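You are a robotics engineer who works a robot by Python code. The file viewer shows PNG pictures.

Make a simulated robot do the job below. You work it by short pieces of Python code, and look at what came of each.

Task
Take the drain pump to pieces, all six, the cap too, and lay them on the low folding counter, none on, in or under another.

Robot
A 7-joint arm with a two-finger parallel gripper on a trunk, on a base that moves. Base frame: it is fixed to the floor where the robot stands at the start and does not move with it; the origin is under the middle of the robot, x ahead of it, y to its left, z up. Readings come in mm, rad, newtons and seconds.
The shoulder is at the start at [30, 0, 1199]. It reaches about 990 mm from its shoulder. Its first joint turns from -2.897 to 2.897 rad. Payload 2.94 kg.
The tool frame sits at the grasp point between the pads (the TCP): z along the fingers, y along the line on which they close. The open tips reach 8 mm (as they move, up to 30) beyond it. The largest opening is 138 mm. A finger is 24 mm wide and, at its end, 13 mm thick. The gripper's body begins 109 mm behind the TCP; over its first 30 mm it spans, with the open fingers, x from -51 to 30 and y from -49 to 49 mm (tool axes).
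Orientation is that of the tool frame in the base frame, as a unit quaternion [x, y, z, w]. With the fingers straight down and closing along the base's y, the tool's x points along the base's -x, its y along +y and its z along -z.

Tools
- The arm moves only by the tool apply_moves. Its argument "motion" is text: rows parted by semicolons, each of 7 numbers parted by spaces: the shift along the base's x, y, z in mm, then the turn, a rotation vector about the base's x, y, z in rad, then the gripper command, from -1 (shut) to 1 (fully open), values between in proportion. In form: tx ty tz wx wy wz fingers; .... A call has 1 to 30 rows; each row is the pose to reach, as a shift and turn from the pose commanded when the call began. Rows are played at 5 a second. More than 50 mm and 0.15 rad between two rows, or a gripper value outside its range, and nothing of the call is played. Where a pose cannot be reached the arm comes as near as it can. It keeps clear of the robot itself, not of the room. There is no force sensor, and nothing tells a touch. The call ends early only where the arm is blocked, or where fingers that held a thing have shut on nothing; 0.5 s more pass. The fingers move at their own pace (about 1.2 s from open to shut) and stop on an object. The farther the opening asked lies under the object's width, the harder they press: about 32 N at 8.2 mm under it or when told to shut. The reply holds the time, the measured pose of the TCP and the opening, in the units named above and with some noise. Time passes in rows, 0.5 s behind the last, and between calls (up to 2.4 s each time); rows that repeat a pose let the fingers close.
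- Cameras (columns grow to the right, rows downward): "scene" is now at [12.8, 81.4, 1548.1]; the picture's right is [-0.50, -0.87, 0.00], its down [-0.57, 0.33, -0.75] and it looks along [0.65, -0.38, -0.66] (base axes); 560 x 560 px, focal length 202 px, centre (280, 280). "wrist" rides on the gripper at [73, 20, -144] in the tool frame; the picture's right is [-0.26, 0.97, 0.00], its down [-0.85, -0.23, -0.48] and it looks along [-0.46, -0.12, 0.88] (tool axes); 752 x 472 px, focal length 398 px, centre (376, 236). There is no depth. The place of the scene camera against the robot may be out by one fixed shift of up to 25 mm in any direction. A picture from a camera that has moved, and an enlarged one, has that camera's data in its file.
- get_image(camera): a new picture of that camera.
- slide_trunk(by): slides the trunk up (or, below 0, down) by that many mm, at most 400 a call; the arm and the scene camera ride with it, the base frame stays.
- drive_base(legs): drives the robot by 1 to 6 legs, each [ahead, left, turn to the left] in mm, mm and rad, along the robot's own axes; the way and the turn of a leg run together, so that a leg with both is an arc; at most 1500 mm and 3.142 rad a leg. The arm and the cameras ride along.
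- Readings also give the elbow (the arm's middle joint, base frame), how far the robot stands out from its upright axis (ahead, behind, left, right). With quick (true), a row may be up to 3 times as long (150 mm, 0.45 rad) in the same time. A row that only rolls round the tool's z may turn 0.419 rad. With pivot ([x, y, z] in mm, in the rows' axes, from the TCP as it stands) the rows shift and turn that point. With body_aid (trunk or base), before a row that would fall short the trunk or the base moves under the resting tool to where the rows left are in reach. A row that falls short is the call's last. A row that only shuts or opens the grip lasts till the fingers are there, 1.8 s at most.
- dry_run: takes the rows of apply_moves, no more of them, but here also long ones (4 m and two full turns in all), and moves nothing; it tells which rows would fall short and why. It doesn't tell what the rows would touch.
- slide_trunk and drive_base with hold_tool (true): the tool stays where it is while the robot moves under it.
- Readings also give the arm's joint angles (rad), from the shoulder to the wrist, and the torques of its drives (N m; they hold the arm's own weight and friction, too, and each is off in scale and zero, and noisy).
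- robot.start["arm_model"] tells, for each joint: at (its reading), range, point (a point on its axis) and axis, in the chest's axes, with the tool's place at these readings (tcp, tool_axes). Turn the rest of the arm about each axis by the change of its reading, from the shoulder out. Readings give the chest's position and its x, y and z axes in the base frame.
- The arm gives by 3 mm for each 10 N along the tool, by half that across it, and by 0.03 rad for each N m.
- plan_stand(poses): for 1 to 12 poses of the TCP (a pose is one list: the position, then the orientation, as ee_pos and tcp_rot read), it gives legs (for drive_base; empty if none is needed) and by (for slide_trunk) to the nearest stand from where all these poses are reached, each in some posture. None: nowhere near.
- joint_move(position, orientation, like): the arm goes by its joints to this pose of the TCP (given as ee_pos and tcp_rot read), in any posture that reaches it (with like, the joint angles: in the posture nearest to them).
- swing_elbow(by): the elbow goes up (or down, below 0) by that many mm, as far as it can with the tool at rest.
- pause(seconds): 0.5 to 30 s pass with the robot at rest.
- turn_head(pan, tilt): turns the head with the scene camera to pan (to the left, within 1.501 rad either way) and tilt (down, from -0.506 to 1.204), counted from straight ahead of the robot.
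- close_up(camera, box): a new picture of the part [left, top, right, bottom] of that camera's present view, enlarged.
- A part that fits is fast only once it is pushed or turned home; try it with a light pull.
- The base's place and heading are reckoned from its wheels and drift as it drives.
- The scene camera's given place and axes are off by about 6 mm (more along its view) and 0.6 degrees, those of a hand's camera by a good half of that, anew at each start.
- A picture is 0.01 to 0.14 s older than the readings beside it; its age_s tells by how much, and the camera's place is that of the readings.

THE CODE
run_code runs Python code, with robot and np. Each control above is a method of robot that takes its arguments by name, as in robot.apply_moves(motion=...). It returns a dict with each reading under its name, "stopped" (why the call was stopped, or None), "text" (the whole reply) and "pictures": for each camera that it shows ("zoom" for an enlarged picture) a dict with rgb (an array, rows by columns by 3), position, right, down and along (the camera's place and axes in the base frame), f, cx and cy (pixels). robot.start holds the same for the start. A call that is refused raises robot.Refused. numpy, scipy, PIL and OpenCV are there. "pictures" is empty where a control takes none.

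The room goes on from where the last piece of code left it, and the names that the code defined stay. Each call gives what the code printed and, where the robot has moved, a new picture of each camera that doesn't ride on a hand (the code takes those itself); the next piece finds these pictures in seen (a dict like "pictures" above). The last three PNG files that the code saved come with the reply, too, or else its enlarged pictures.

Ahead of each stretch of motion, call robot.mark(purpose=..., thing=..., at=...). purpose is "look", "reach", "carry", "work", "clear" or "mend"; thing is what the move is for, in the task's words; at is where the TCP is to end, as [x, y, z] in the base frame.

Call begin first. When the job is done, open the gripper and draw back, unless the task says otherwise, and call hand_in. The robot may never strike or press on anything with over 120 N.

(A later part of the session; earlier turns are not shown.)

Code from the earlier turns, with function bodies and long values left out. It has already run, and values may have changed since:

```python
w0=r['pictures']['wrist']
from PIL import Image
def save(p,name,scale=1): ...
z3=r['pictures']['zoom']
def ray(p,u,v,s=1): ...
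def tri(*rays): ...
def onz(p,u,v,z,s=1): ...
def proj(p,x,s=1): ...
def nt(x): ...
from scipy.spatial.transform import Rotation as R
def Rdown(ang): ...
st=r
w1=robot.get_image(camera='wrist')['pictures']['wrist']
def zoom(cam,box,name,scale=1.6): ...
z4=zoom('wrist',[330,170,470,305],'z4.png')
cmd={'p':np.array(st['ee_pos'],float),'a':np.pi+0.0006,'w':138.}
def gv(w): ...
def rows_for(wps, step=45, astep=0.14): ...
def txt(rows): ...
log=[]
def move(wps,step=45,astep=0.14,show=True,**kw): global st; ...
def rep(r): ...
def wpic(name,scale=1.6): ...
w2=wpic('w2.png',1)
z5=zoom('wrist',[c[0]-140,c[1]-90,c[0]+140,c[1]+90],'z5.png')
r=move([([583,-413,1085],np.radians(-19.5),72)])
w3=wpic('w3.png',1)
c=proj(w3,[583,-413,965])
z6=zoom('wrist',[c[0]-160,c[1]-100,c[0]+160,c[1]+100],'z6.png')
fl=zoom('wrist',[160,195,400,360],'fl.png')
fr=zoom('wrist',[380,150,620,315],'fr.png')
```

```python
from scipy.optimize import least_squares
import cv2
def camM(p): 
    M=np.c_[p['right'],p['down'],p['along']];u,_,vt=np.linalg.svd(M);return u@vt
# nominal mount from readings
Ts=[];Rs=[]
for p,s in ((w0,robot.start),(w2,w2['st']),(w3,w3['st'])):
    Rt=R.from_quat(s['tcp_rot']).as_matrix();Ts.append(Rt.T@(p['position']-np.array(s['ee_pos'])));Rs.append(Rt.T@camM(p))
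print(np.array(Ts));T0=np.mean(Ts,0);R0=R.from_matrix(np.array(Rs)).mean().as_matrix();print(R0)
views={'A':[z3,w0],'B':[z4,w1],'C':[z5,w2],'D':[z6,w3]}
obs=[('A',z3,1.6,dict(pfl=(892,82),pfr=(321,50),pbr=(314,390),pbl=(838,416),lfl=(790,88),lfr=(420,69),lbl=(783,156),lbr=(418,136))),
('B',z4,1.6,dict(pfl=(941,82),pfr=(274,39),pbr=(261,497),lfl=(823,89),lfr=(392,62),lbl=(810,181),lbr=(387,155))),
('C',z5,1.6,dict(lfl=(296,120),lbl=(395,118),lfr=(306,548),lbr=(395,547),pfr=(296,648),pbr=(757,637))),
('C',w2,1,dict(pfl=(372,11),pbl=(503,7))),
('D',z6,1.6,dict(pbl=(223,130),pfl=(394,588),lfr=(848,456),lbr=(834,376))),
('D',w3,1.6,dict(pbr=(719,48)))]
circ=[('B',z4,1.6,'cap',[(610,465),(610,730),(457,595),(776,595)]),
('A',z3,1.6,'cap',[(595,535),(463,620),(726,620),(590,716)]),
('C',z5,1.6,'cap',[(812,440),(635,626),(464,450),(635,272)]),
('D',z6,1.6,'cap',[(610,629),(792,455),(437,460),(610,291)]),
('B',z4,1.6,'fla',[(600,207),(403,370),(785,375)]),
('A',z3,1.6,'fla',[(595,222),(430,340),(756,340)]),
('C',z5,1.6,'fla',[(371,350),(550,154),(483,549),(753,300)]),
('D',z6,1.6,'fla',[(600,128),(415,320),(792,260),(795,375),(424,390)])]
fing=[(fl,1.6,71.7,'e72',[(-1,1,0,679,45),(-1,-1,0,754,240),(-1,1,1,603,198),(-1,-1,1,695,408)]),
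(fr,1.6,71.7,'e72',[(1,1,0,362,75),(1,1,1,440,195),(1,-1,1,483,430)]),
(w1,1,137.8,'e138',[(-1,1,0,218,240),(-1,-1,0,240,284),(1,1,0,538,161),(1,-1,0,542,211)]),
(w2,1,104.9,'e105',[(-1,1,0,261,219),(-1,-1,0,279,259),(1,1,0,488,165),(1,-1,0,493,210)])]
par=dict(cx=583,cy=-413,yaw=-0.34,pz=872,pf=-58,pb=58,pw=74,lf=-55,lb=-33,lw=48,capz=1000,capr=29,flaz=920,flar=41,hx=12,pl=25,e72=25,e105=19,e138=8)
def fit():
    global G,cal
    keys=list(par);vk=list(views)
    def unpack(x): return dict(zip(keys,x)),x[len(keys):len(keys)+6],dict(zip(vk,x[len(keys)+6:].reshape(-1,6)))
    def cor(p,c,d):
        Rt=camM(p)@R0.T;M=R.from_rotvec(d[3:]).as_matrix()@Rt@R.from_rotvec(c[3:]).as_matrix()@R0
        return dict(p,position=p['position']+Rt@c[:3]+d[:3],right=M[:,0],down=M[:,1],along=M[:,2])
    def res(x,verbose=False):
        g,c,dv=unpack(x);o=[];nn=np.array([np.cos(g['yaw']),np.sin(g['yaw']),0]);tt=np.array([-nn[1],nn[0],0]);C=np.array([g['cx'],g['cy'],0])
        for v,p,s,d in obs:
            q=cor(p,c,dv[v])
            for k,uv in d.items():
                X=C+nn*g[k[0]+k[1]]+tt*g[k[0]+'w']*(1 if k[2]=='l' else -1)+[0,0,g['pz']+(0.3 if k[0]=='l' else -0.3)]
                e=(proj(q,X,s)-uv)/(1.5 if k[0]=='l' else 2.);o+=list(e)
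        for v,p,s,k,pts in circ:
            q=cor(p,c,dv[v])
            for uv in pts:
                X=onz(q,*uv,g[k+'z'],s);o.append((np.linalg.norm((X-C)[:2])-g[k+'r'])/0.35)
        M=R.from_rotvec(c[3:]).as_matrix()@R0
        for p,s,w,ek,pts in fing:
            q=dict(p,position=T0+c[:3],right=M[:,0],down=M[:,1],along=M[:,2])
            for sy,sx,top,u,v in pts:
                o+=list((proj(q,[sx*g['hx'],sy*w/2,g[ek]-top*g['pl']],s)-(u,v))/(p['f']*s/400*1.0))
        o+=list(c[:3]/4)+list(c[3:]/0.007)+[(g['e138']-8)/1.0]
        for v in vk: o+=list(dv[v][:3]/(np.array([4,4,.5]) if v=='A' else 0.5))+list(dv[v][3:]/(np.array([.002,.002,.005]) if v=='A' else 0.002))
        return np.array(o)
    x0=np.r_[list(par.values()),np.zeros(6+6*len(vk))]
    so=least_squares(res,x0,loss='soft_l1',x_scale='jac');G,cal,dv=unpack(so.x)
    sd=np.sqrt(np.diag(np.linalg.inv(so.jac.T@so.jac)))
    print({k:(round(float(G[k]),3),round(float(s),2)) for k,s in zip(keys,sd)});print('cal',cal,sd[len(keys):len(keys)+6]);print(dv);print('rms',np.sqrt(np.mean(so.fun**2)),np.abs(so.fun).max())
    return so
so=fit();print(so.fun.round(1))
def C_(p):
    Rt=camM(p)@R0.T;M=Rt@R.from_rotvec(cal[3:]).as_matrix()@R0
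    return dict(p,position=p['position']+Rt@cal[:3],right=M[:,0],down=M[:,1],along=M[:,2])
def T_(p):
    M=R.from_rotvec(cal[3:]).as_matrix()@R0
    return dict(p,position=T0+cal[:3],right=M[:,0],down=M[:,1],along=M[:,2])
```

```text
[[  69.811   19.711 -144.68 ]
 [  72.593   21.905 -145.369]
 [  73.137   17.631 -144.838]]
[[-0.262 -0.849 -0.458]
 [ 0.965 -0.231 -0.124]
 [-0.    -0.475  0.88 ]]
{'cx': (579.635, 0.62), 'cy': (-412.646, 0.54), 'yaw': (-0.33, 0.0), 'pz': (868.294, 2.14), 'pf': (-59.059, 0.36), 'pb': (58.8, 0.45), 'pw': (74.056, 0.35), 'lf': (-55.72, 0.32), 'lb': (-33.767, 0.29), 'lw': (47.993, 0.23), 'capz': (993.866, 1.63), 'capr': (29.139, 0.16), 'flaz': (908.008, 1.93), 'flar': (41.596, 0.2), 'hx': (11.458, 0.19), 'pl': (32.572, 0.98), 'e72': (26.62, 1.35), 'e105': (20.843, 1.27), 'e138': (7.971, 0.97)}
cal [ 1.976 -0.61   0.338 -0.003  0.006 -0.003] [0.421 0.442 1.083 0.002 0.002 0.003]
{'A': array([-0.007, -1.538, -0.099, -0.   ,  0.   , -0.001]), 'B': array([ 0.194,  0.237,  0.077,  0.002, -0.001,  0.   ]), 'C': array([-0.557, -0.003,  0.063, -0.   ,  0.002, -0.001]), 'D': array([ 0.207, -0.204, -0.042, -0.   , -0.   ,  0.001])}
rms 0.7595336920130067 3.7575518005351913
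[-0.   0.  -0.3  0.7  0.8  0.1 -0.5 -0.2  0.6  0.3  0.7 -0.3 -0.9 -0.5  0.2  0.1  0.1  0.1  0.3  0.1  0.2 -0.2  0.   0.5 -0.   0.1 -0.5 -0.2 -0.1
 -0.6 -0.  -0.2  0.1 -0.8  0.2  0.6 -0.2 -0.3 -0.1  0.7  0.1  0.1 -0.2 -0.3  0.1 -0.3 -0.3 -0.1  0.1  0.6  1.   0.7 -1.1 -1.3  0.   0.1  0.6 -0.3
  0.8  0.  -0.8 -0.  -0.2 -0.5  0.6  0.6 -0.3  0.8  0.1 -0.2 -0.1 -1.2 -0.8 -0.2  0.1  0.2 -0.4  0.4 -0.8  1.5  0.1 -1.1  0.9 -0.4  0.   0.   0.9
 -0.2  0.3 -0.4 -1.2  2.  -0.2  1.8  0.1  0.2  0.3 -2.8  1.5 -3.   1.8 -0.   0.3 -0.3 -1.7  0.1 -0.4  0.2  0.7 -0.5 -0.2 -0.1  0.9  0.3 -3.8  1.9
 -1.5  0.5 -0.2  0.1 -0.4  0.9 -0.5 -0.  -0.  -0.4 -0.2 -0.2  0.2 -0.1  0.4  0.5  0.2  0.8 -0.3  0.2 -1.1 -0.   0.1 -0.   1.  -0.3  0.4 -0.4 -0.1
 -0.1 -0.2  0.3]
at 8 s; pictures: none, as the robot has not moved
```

```python
st1=dict(ee_pos=[423.8,-398.9,1189.9],tcp_rot=[0.0,1.0,-0.001,0.001])
samples=[(w0,robot.start),(w1,st1),(w2,w2['st']),(w3,w3['st'])]
def fitmount():
    global T0,R0,E,ER
    def res(x):
        o=[]
        for p,s in samples:
            Rt=R.from_quat(s['tcp_rot']).as_matrix()
            M=R.from_rotvec(x[9:12]).as_matrix()@Rt@R.from_rotvec(x[6:9]).as_matrix()@R0
            o+=list((np.array(s['ee_pos'])+Rt@x[:3]+x[3:6]-p['position'])/0.5)+list(R.from_matrix(M@camM(p).T).as_rotvec()/0.002)
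        return np.r_[o,x[3:6]/4,x[9:12]/0.007]
    so=least_squares(res,np.r_[T0,np.zeros(9)],x_scale='jac');x=so.x
    T0=x[:3];E=x[3:6];R0=R.from_rotvec(x[6:9]).as_matrix()@R0;ER=R.from_rotvec(x[9:12]).as_matrix()
    print(x[:6],x[6:]*1000,'rms',np.sqrt(np.mean(so.fun**2)));return so
so=fitmount();print(so.fun.round(1))
def N_(p):
    M=ER.T@camM(p);return dict(p,position=p['position']-E,right=M[:,0],down=M[:,1],along=M[:,2])
obs_raw=obs;circ_raw=circ
def refit():
    global obs,circ
    obs=[(v,N_(p),s,d) for v,p,s,d in obs_raw];circ=[(v,N_(p),s,k,d) for v,p,s,k,d in circ_raw]
    return fit()
so=refit()
def C_(p):
    p=N_(p);Rt=camM(p)@R0.T;M=Rt@R.from_rotvec(cal[3:]).as_matrix()@R0
    return dict(p,position=p['position']+Rt@cal[:3],right=M[:,0],down=M[:,1],along=M[:,2])
def tcp_of(p):
    p=N_(p);Rt=camM(p)@R0.T;return p['position']-Rt@T0
print([tcp_of(p) for p,s in samples])
def loc(X):
    nn=np.array([np.cos(G['yaw']),np.sin(G['yaw']),0]);tt=np.array([-nn[1],nn[0],0]);d=np.array(X)-[G['cx'],G['cy'],0]
    return np.array([d@nn,d@tt,d[2]]).round(1)
def W(a,b,z):
    nn=np.array([np.cos(G['yaw']),np.sin(G['yaw']),0]);tt=np.array([-nn[1],nn[0],0]);return np.array([G['cx'],G['cy'],z])+a*nn+b*tt
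def tr(*a):
    X,e=tri(*[ray(C_(p),u,v,1.6) for p,u,v in a]);return loc(X),e
print('bar top fl',tr((z4,754,639),(z3,703,677),(z5,625,328),(z6,484,573)))
print('bar top fr',tr((z4,491,624),(z3,486,667),(z5,612,620),(z6,769,498)))
print('bar top bl',tr((z4,749,687),(z3,700,712),(z5,705,328),(z6,465,512)))
print('bar top br',tr((z4,488,673),(z3,486,703),(z5,683,618),(z6,754,436)))
print('pipe L end',tr((z4,878,530),(z3,820,529),(z5,626,108),(z6,339,487)))
print('pipe R end',tr((z4,330,425),(z3,364,411),(z5,568,660),(z6,887,291)))
```

```text
[  71.979   19.136 -144.825    1.929    0.457    0.143] [ 0.217  0.321 -0.041  0.922  0.712  0.031] rms 0.6788329830256965
[-0.5 -0.2  0.6 -0.1  0.6  0.   1.5  1.2 -0.   0.6 -0.8 -0.1 -1.8  0.2 -0.8 -0.3  0.6  0.9  0.7 -1.1  0.3 -0.2 -0.4 -0.9  0.5  0.1  0.   0.1  0.1
  0. ]
{'cx': (577.852, 0.7), 'cy': (-413.539, 0.53), 'yaw': (-0.331, 0.0), 'pz': (868.36, 2.17), 'pf': (-58.975, 0.37), 'pb': (58.879, 0.46), 'pw': (74.053, 0.35), 'lf': (-55.641, 0.32), 'lb': (-33.69, 0.3), 'lw': (47.985, 0.23), 'capz': (994.003, 1.65), 'capr': (29.13, 0.16), 'flaz': (908.137, 1.96), 'flar': (41.577, 0.2), 'hx': (11.455, 0.18), 'pl': (32.573, 0.97), 'e72': (26.641, 1.35), 'e105': (20.888, 1.27), 'e138': (7.98, 0.97)}
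cal [ 1.668  0.059  0.187 -0.003  0.007 -0.002] [0.421 0.438 1.084 0.002 0.002 0.003]
{'A': array([-0.016, -1.934, -0.103, -0.   ,  0.   , -0.001]), 'B': array([ 0.168,  0.066,  0.061,  0.001, -0.   , -0.   ]), 'C': array([-0.942,  0.006,  0.051,  0.   ,  0.003, -0.001]), 'D': array([ 0.343, -0.044, -0.01 ,  0.001, -0.001,  0.   ])}
rms 0.7772049578713713 3.877924882636482
[array([ 258.023, -327.861, 1189.304]), array([ 422.82 , -399.634, 1189.826]), array([ 520.711, -407.359, 1134.331]), array([ 583.164, -413.179, 1084.141])]
bar top fl (array([  -5.4,   23.6, 1010.2]), [1.1, 1.6, 0.8, 1.0])
bar top fr (array([  -5.1,  -22.6, 1010.2]), [1.3, 1.5, 1.4, 1.1])
bar top bl (array([   5.7,   23.7, 1010.4]), [0.8, 1.9, 1.9, 1.5])
bar top br (array([   5.8,  -22.4, 1010.6]), [1.5, 1.7, 2.2, 1.6])
pipe L end (array([  0.4,  53.3, 963.1]), [0.6, 2.1, 2.0, 1.2])
pipe R end (array([  0.5, -55.5, 933.4]), [1.0, 1.8, 1.6, 1.3])
at 8 s; pictures: none, as the robot has not moved
```

```python
A0=np.radians(-18.8)
r=move([([577.8,-413.0,1050],A0,68,2),([577.8,-413.0,1028],A0,64,2)])
w4=wpic('w4.png',1);samples.append((w4,st))
c=proj(C_(w4),W(0,0,1000));print(c)
z7=zoom('wrist',[c[0]-160,c[1]-110,c[0]+160,c[1]+90],'z7.png')
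from PIL import ImageDraw
def overlay(p,name,circles=(),pts=(),s=1.6):
    im=Image.fromarray(np.asarray(p['rgb']).astype(np.uint8));im=im.resize((int(im.width*s),int(im.height*s)),Image.LANCZOS);d=ImageDraw.Draw(im);q=C_(p)
    for c,rad in circles:
        for th in np.linspace(0,2*np.pi,72):
            u,v=proj(q,np.array(c)+rad*np.array([np.cos(th),np.sin(th),0]),s);d.ellipse([u-1,v-1,u+1,v+1],fill=(0,255,0))
    for X in pts:
        u,v=proj(q,X,s);d.ellipse([u-3,v-3,u+3,v+3],fill=(255,0,0))
    im.save(name)
overlay(z7,'z7.png',[(W(0,0,994),29.1),(W(0,0,908),41.6)],[W(a,b,1010.5) for a in(-6,6) for b in (-24,24)])
```

```text
stopped None | cmd [ 577.8 -413.  1028. ] -18.8 64 | meas [578.2, -413.4, 1029.1] -18.6 z [-0.002  0.002] w 63.3
  q [0.079, 0.749, -0.935, 1.689, 0.675, 1.063, 2.234] tau [-0.58, -17.59, -6.48, -5.87, 0.03, 0.01, 0.01]
[375.842 202.5  ]
at 9 s; pictures: scene, w4.png, z7.png
```

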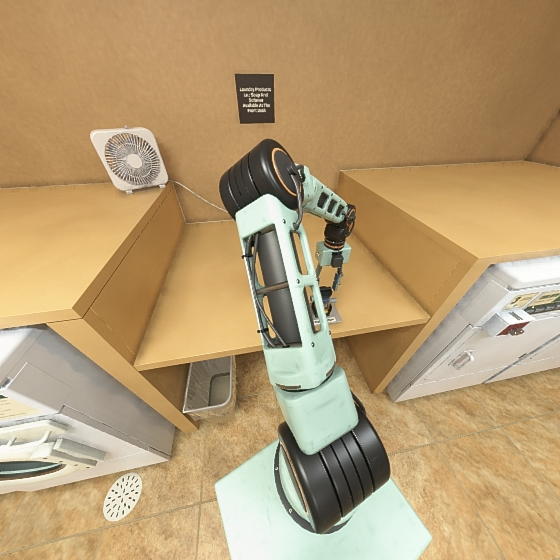

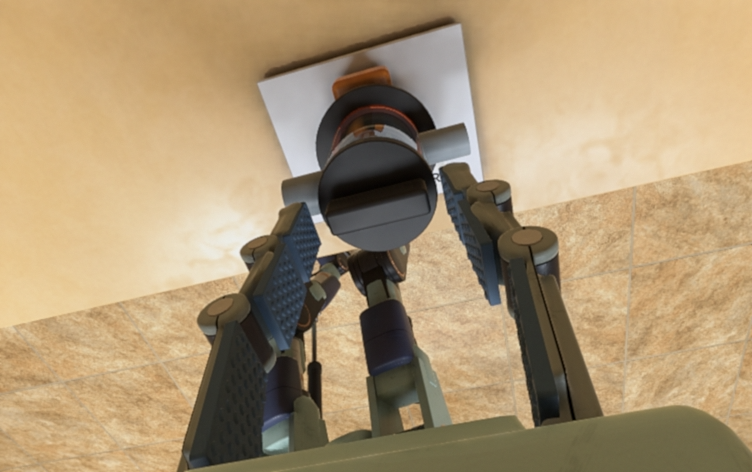

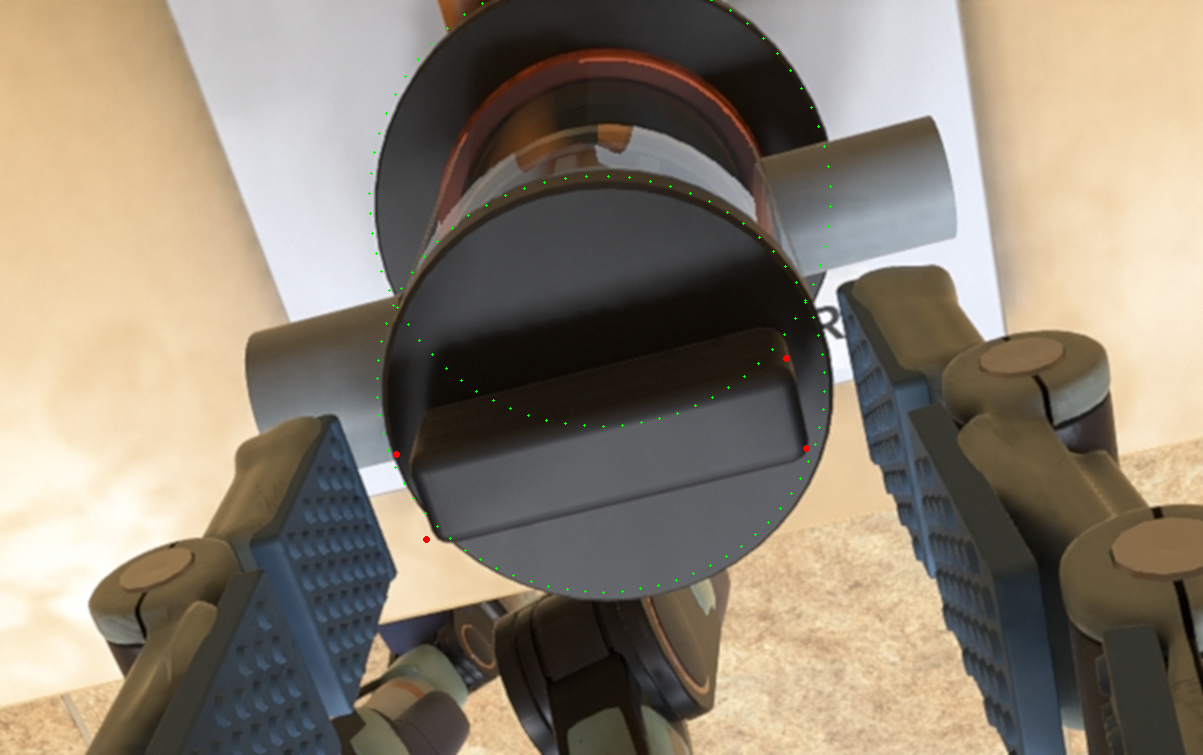

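```python
views['E']=[z7,w4]
obs_raw.append(('E',w4,1,dict(pbl=(257.5,82.5),pbr=(461.5,23))))
obs_raw.append(('E',z7,1.6,dict(pfl=(370,497))))
circ_raw.append(('E',z7,1.6,'cap',[(608,601),(833,385),(383,390),(605,186)]))
circ_raw.append(('E',z7,1.6,'fla',[(376,200),(828,138),(395,293),(707,1),(492,1)]))
fing.append((z7,1.6,63.3,'e63',[(-1,1,0,334,416),(-1,-1,0,396,574),(1,1,0,838,286)]));par['e63']=27
_=fitmount();_=refit()
print(tcp_of(w4))
q=T_(z7)
zc=tcp_of(w4)[2]-G['capz']
def fitcirc(P):
    P=np.array(P)[:,:2];A=np.c_[2*P,np.ones(len(P))];x=np.linalg.lstsq(A,(P**2).sum(1),rcond=None)[0];rad=np.sqrt(x[2]+x[0]**2+x[1]**2);return x[:2].round(2),round(rad,2),np.abs(np.linalg.norm(P-x[:2],axis=1)-rad).max().round(2)
print(zc,fitcirc([onz(q,u,v,zc,1.6) for u,v in [(608,601),(833,385),(383,390),(605,186)]]))
print([onz(q,u,v,zc-16,1.6) for u,v in [(442,541),(807,455)]])
```

```text
[  71.657   19.196 -144.998    1.614    0.541    0.175] [-0.353 -0.333  0.214  0.75   1.159  0.077] rms 0.8181792821985923
{'cx': (577.905, 0.51), 'cy': (-413.525, 0.44), 'yaw': (-0.33, 0.0), 'pz': (868.924, 1.85), 'pf': (-58.882, 0.32), 'pb': (58.825, 0.41), 'pw': (73.899, 0.31), 'lf': (-55.549, 0.29), 'lb': (-33.624, 0.28), 'lw': (47.908, 0.2), 'capz': (994.342, 1.45), 'capr': (29.098, 0.14), 'flaz': (908.576, 1.69), 'flar': (41.529, 0.18), 'hx': (11.515, 0.16), 'pl': (32.392, 0.94), 'e72': (26.433, 1.33), 'e105': (20.819, 1.28), 'e138': (7.96, 0.97), 'e63': (27.147, 1.32)}
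cal [ 2.108  0.133  0.523 -0.002  0.006 -0.002] [0.411 0.417 1.084 0.002 0.002 0.003]
{'A': array([ 0.255, -1.705, -0.167,  0.   ,  0.001, -0.001]), 'B': array([ 0.168,  0.13 ,  0.069,  0.002, -0.   ,  0.   ]), 'C': array([-1.124, -0.097,  0.132, -0.   ,  0.002, -0.   ]), 'D': array([ 0.006, -0.031,  0.148,  0.   ,  0.001,  0.001]), 'E': array([ 0.352,  0.025, -0.193,  0.002, -0.001, -0.001])}
rms 0.8698688766830567 5.353137964987297
[ 577.13  -413.256 1029.979]
35.63703952338494 (array([0.33, 0.47]), np.float64(29.15), np.float64(0.1))
[array([ -5.017, -22.392,  19.637]), array([-5.335, 23.722, 19.637])]
at 9 s; pictures: none, as the robot has not moved
```

```python
PC=np.array([577.8,-413.2])
r=move([([*PC,1026],A0,52),([*PC,1026],A0,34)])
w5=wpic('w5.png',1);samples.append((w5,st))
z8=zoom('wrist',[216,92,536,292],'z8.png')
robot.mark(purpose='work',thing='drain pump cap',at=[*PC,1026])
r=move([([*PC,1026],A0+np.radians(24),34)],astep=0.14)
w6=wpic('w6.png',1);samples.append((w6,st))
z9=zoom('wrist',[216,92,536,292],'z9.png')
print(tcp_of(w5),tcp_of(w6))
```

```text
stopped None | cmd [ 577.8 -413.2 1026. ] -18.8 34 | meas [578.4, -413.6, 1026.8] -18.9 z [-0.004 -0.001] w 48.1
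  q [0.079, 0.754, -0.932, 1.689, 0.679, 1.058, 2.234] tau [-1.23, -16.14, -5.09, -5.26, 0.43, 0.36, 0.03]
stopped None | cmd [ 577.8 -413.2 1026. ] 5.2 34 | meas [578.4, -414.1, 1027.0] 4.6 z [-0.004 -0.004] w 48.1
  q [0.131, 0.712, -0.845, 1.688, 0.602, 1.025, 1.88] tau [-1.57, -16.93, -4.11, -6.1, 0.61, -0.22, -0.12]
[ 578.306 -414.971 1026.385] [ 577.591 -414.481 1026.649]
at 11 s; pictures: scene, z8.png, w6.png, z9.png
```

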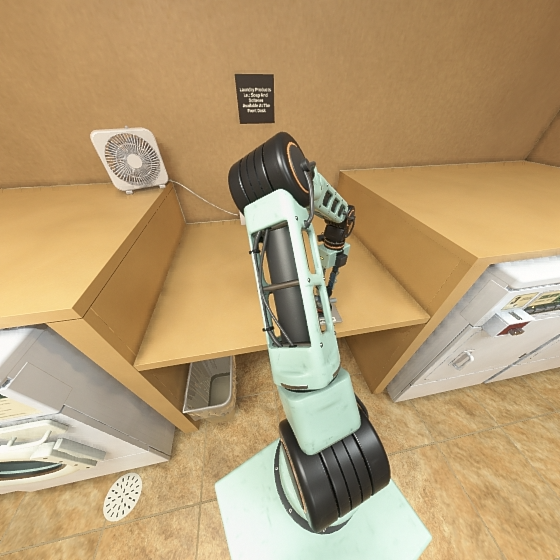

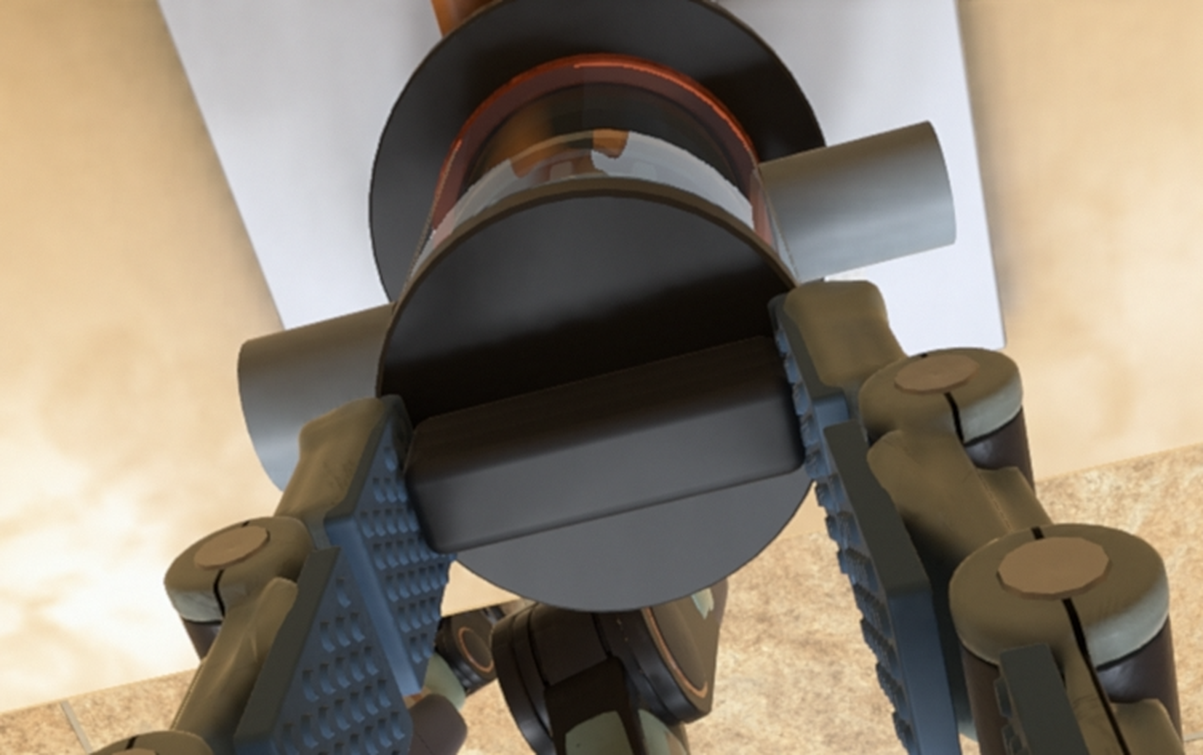

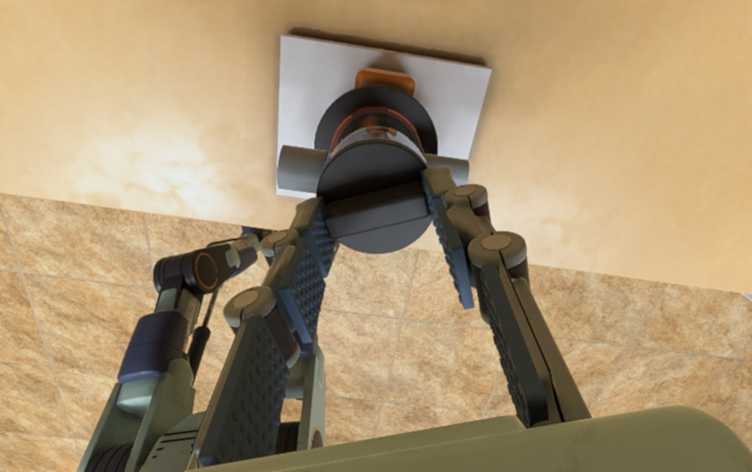

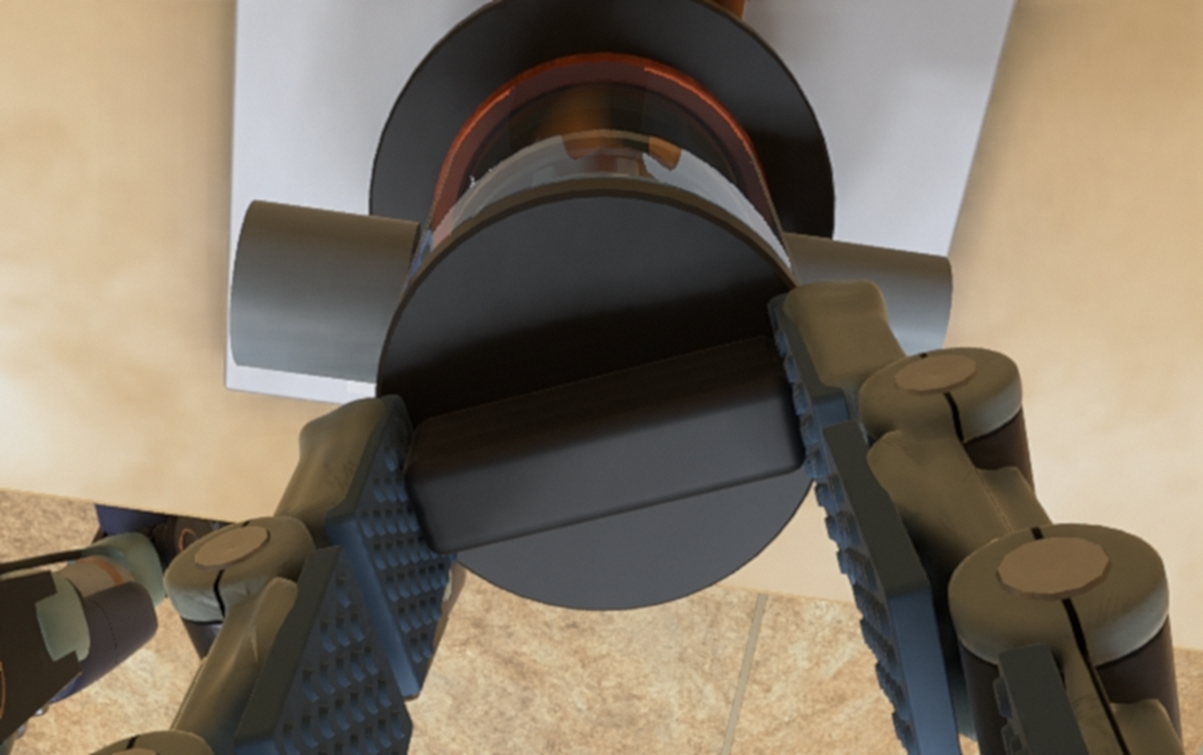

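```python
am=robot.start['arm_model']
def fk(q):
    pts=np.array(am['point'],float);ax=np.array(am['axis'],float);tcp=np.array(am['tcp'],float);Rt=np.array(am['tool_axes'],float).T
    for i in range(7):
        Ri=R.from_rotvec(ax[i]/np.linalg.norm(ax[i])*(q[i]-am['at'][i])).as_matrix();o=pts[i].copy()
        pts[i+1:]=(pts[i+1:]-o)@Ri.T+o;ax[i+1:]=ax[i+1:]@Ri.T;tcp=Ri@(tcp-o)+o;Rt=Ri@Rt
    J=np.r_[np.cross(ax,(tcp-pts)/1000).T,ax.T]
    return tcp,Rt,J,pts
r=move([([*PC,1028],A0+np.radians(52),34)],astep=0.14)
w7=wpic('w7.png',1);samples.append((w7,st))
z10=zoom('wrist',[216,92,536,292],'z10.png')
print(tcp_of(w7));print(fk(r['joint angles'])[2].round(2))
```

```text
stopped None | cmd [ 577.8 -413.2 1028. ] 33.2 34 | meas [579.6, -414.5, 1027.9] 32.9 z [-0.004  0.001] w 48.1
  q [0.201, 0.668, -0.731, 1.686, 0.511, 0.991, 1.452] tau [-1.77, -18.0, -4.31, -6.3, 0.42, 0.2, -0.09]
[ 578.696 -413.289 1026.259]
[[-0.34 -0.17  0.29 -0.39  0.2  -0.12  0.  ]
 [-0.38  0.03  0.41  0.23  0.1   0.24 -0.  ]
 [-0.   -0.44 -0.16 -0.27 -0.    0.   -0.  ]
 [ 0.    0.2   0.61  0.66  0.37  0.9  -0.  ]
 [ 0.    0.98 -0.12  0.62 -0.75  0.44 -0.  ]
 [-1.    0.    0.79 -0.41 -0.55 -0.01 -1.  ]]
at 12 s; pictures: scene, w7.png, z10.png
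```

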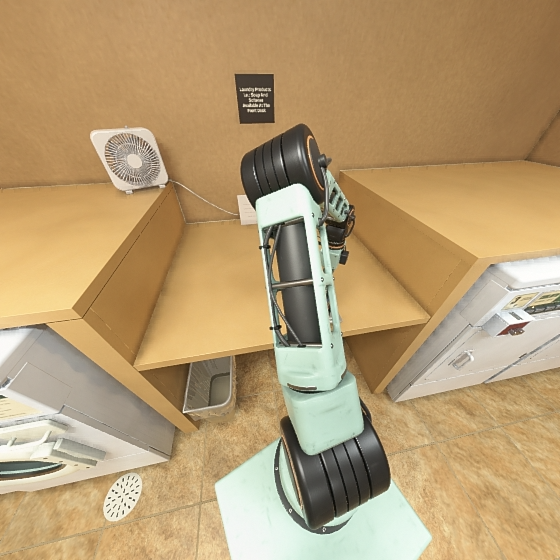

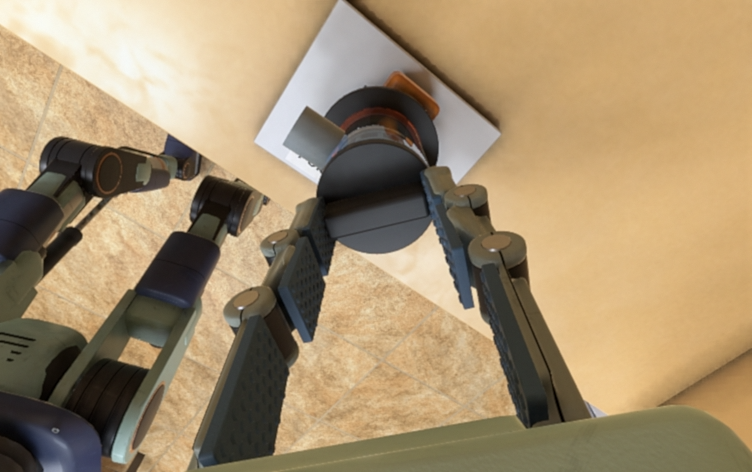

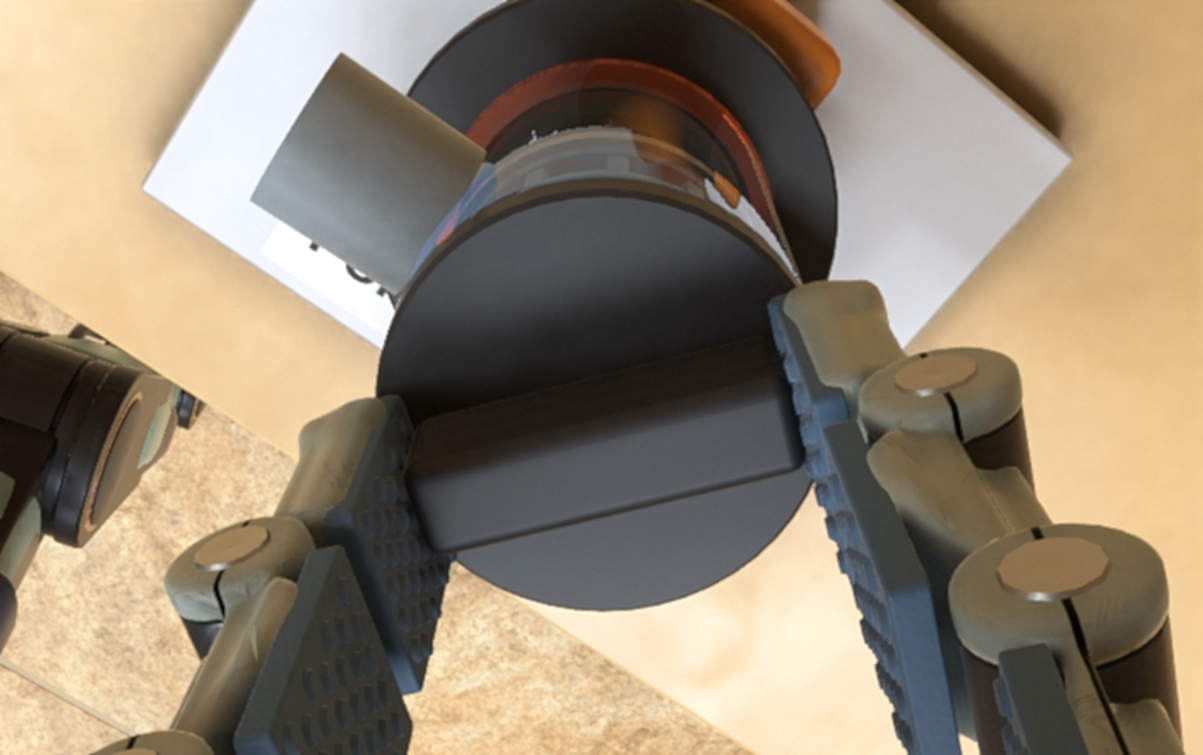

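```python
r=move([([*PC,1030],A0+np.radians(92),34)],astep=0.145)
w8=wpic('w8.png',1);samples.append((w8,st))
z11=zoom('wrist',[216,52,536,252],'z11.png')
print(tcp_of(w8))
```

```text
stopped None | cmd [ 577.8 -413.2 1030. ] 73.2 34 | meas [579.2, -413.3, 1029.5] 73.2 z [-0.002 -0.004] w 48.1
  q [0.307, 0.611, -0.572, 1.689, 0.387, 0.955, 0.841] tau [-1.27, -19.06, -4.33, -6.86, 0.14, 0.11, -0.02]
[ 578.568 -413.087 1029.865]
at 13 s; pictures: scene, w8.png, z11.png
```

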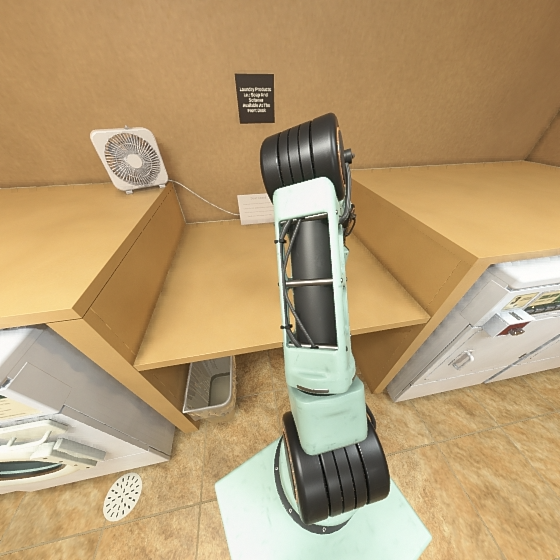

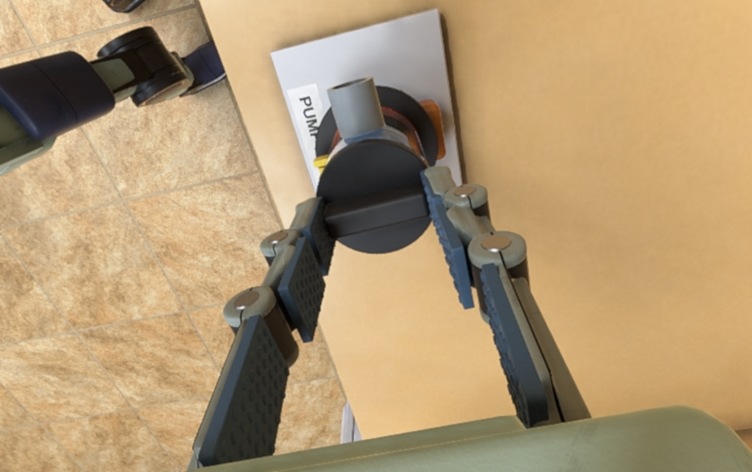

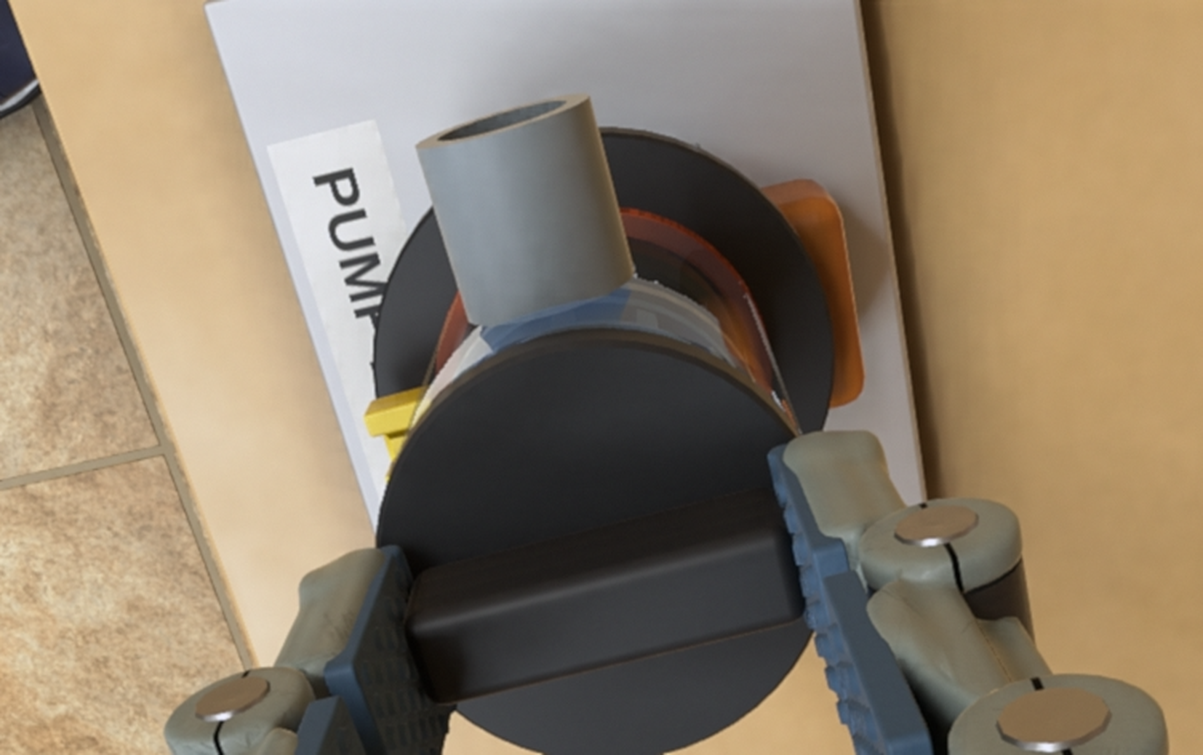

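```python
r=move([([*PC,1035],cmd['a'],34,2)])
w9=wpic('w9.png',1);samples.append((w9,st))
z12=zoom('wrist',[216,52,536,252],'z12.png')
print(tcp_of(w9))
```

```text
stopped None | cmd [ 577.8 -413.2 1035. ] 73.2 34 | meas [578.3, -413.0, 1032.5] 73.0 z [-0.    -0.003] w 48.1
  q [0.305, 0.604, -0.576, 1.689, 0.384, 0.962, 0.845] tau [-0.36, -18.67, -4.36, -7.18, 0.09, 0.1, -0.04]
[ 578.7   -412.87  1033.878]
at 14 s; pictures: scene, w9.png, z12.png
```

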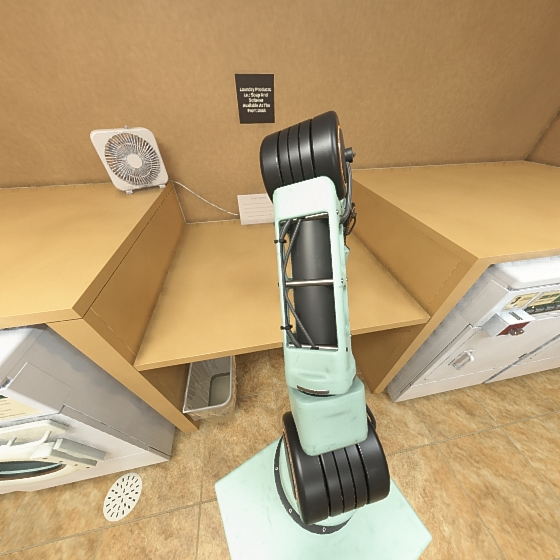

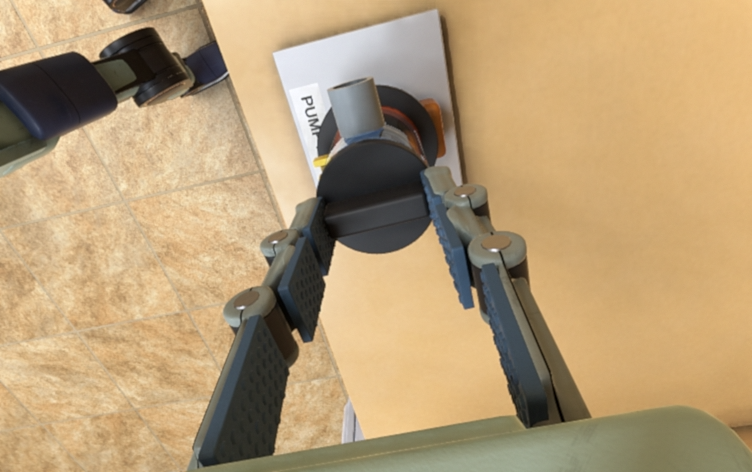

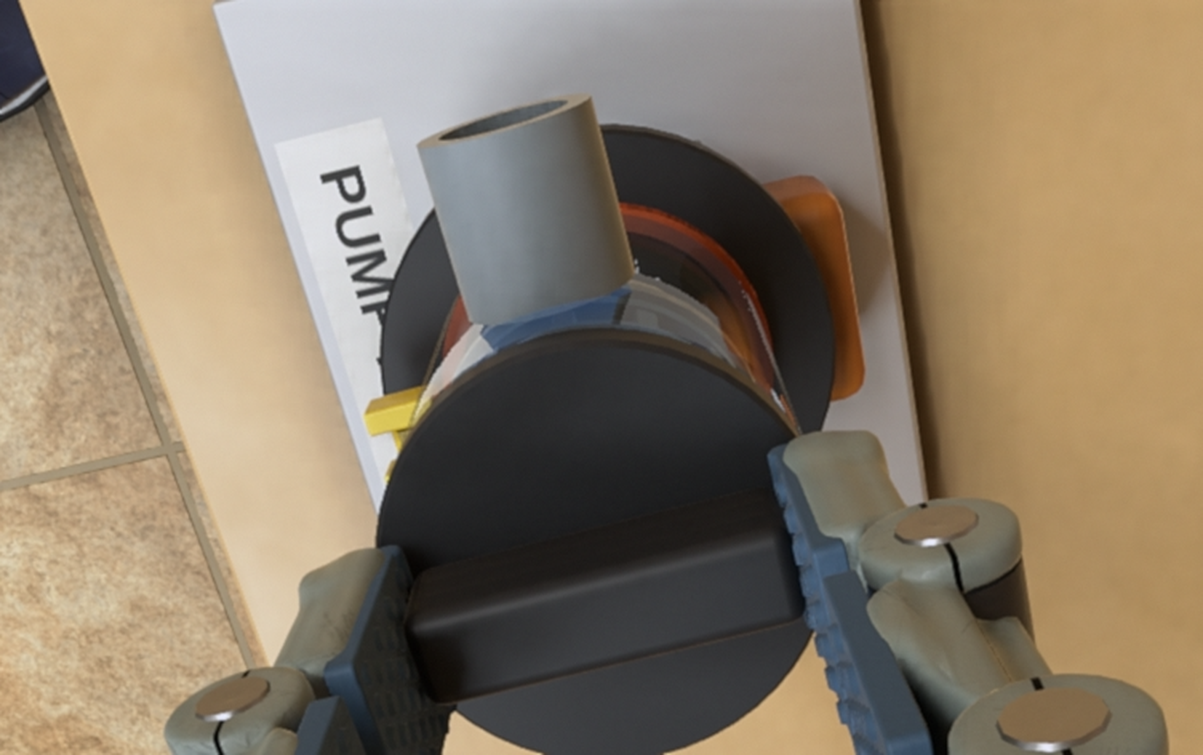

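```python
def gray(p): return cv2.cvtColor(np.asarray(p['rgb']).astype(np.uint8),cv2.COLOR_RGB2GRAY)
def track(a,b,pts,s=1.6,win=21):
    P=(np.array(pts,np.float32)/s).reshape(-1,1,2)
    Q,ok,err=cv2.calcOpticalFlowPyrLK(gray(a),gray(b),P,None,winSize=(win,win),maxLevel=1)
    return ((Q-P).reshape(-1,2)*s).round(1)
pts=[(418,147),(590,96),(636,277),(469,323),(370,410),(266,145),(377,121),(410,610)]
print(track(z11,z12,pts))
za=zoom('wrist',[295,130,375,190],'za.png')
zb=zoom('wrist',[320,70,450,160],'zb.png')
# housing pose in tool frame from the big stub's silhouette corners
def stubfit(p,ends,roots,rad=None):
    q=T_(p)
    def res(x):
        ang,z,L,rr=x[0],x[1],53.3,rad
        d=np.array([np.cos(ang),np.sin(ang),0]);c=np.array([0.3,0,z]);o=[]
        for i,uv in enumerate(ends+roots):
            O,D=ray(q,*uv,1.6);nrm=np.cross(d,D);nrm/=np.linalg.norm(nrm);o.append(abs((O-c)@nrm)-rr)
            if i<len(ends):
                s=np.linalg.lstsq(np.c_[d,-D],O-c,rcond=None)[0];o.append(s[0]-x[2])
        return o
    best=min((least_squares(res,[a,64,53]) for a in (-1.5,-0.7,0)),key=lambda s:s.cost);return np.degrees(best.x[0]).round(1),best.x[1:].round(1),best.fun.round(2)
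for p,e,ro in ((z9,[(252,201),(236,364)],[(418,222),(375,381)]),(z10,[(343,53),(251,200)],[(487,150),(397,296)]),(z11,[(417,147),(590,96)],[(636,277),(469,323)])):
    print(stubfit(p,e,ro,11.8))
```

```text
[[ 0.7 -0.8]
 [ 1.7 -0.4]
 [ 1.9 -3.6]
 [-1.9 -5.1]
 [ 6.1 -3.5]
 [ 8.6 -0.9]
 [ 4.6  0.4]
 [ 0.1  0.2]]
(np.float64(-67.1), array([65.9, 52.9]), array([-0.04, -0.07,  0.05,  0.07,  0.1 , -0.01]))
(np.float64(23.6), array([-142.5,   75.1]), array([ 0.03, -0.08,  0.03,  0.08, -0.06, -0.  ]))
(np.float64(0.4), array([62.5, 52.1]), array([-0.09, -0.03, -0.07,  0.03,  0.08,  0.09]))
at 14 s; pictures: za.png, zb.png
```

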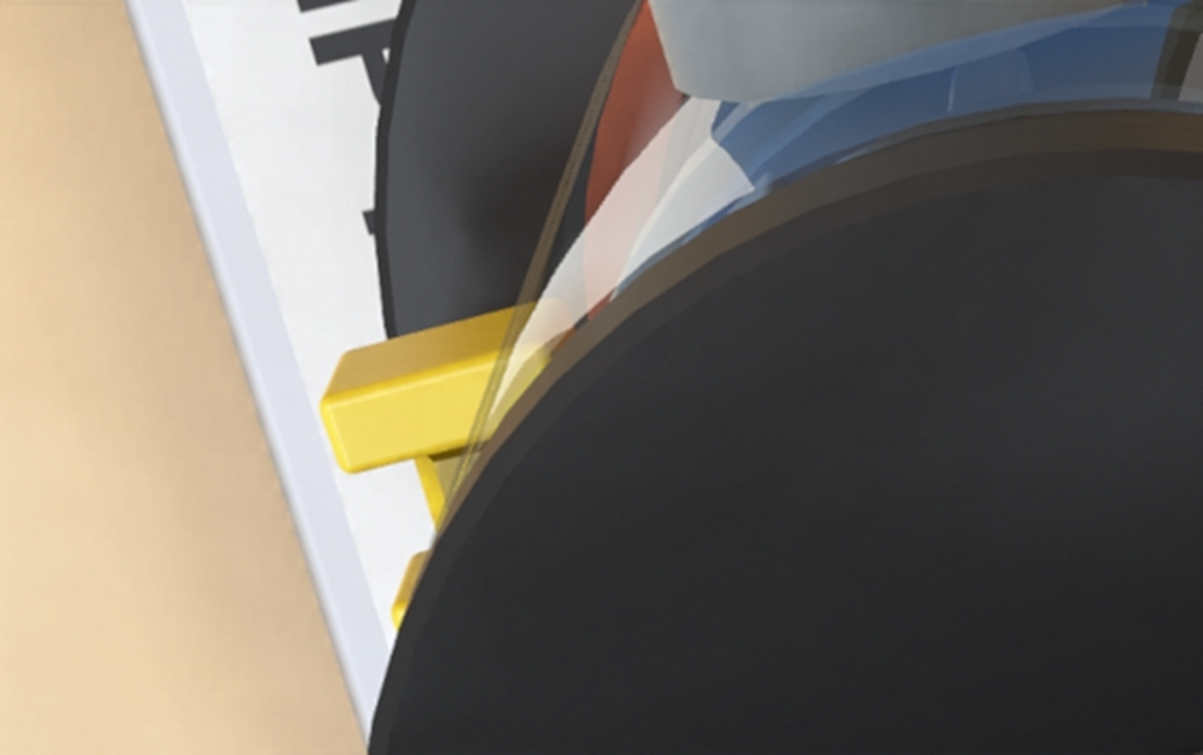

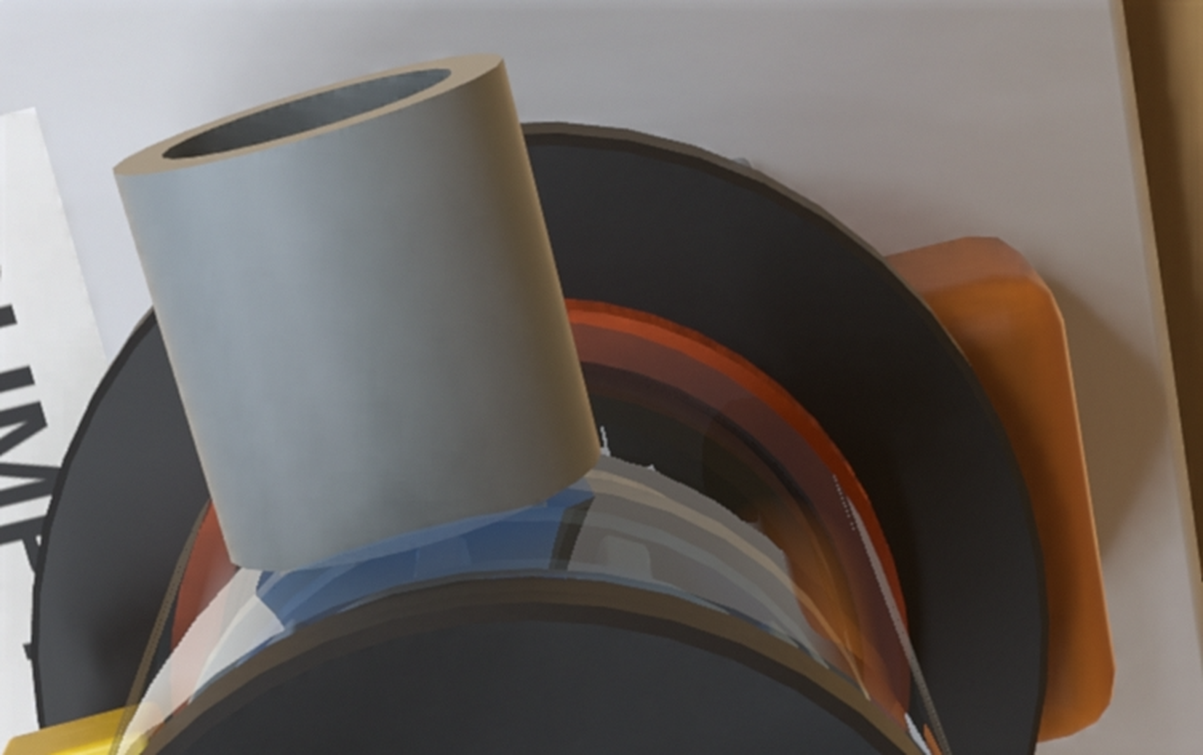

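```python
r=move([([*PC,1028],cmd['a'],34,2),([*PC,1028],A0+np.radians(133),34)],astep=0.145)
w10=wpic('w10.png',1);samples.append((w10,st))
z13=zoom('wrist',[216,52,536,252],'z13.png')
zb2=zoom('wrist',[310,70,440,160],'zb.png')
print(tcp_of(w10))
```

```text
stopped None | cmd [ 577.8 -413.2 1028. ] 114.2 34 | meas [579.1, -414.0, 1029.5] 114.4 z [ 0.009 -0.001] w 48.1
  q [0.435, 0.572, -0.4, 1.696, 0.276, 0.92, 0.201] tau [0.35, -15.69, -3.18, -5.11, -0.17, 0.59, -0.03]
[ 578.591 -414.205 1028.432]
at 16 s; pictures: scene, w10.png, z13.png, zb.png
```

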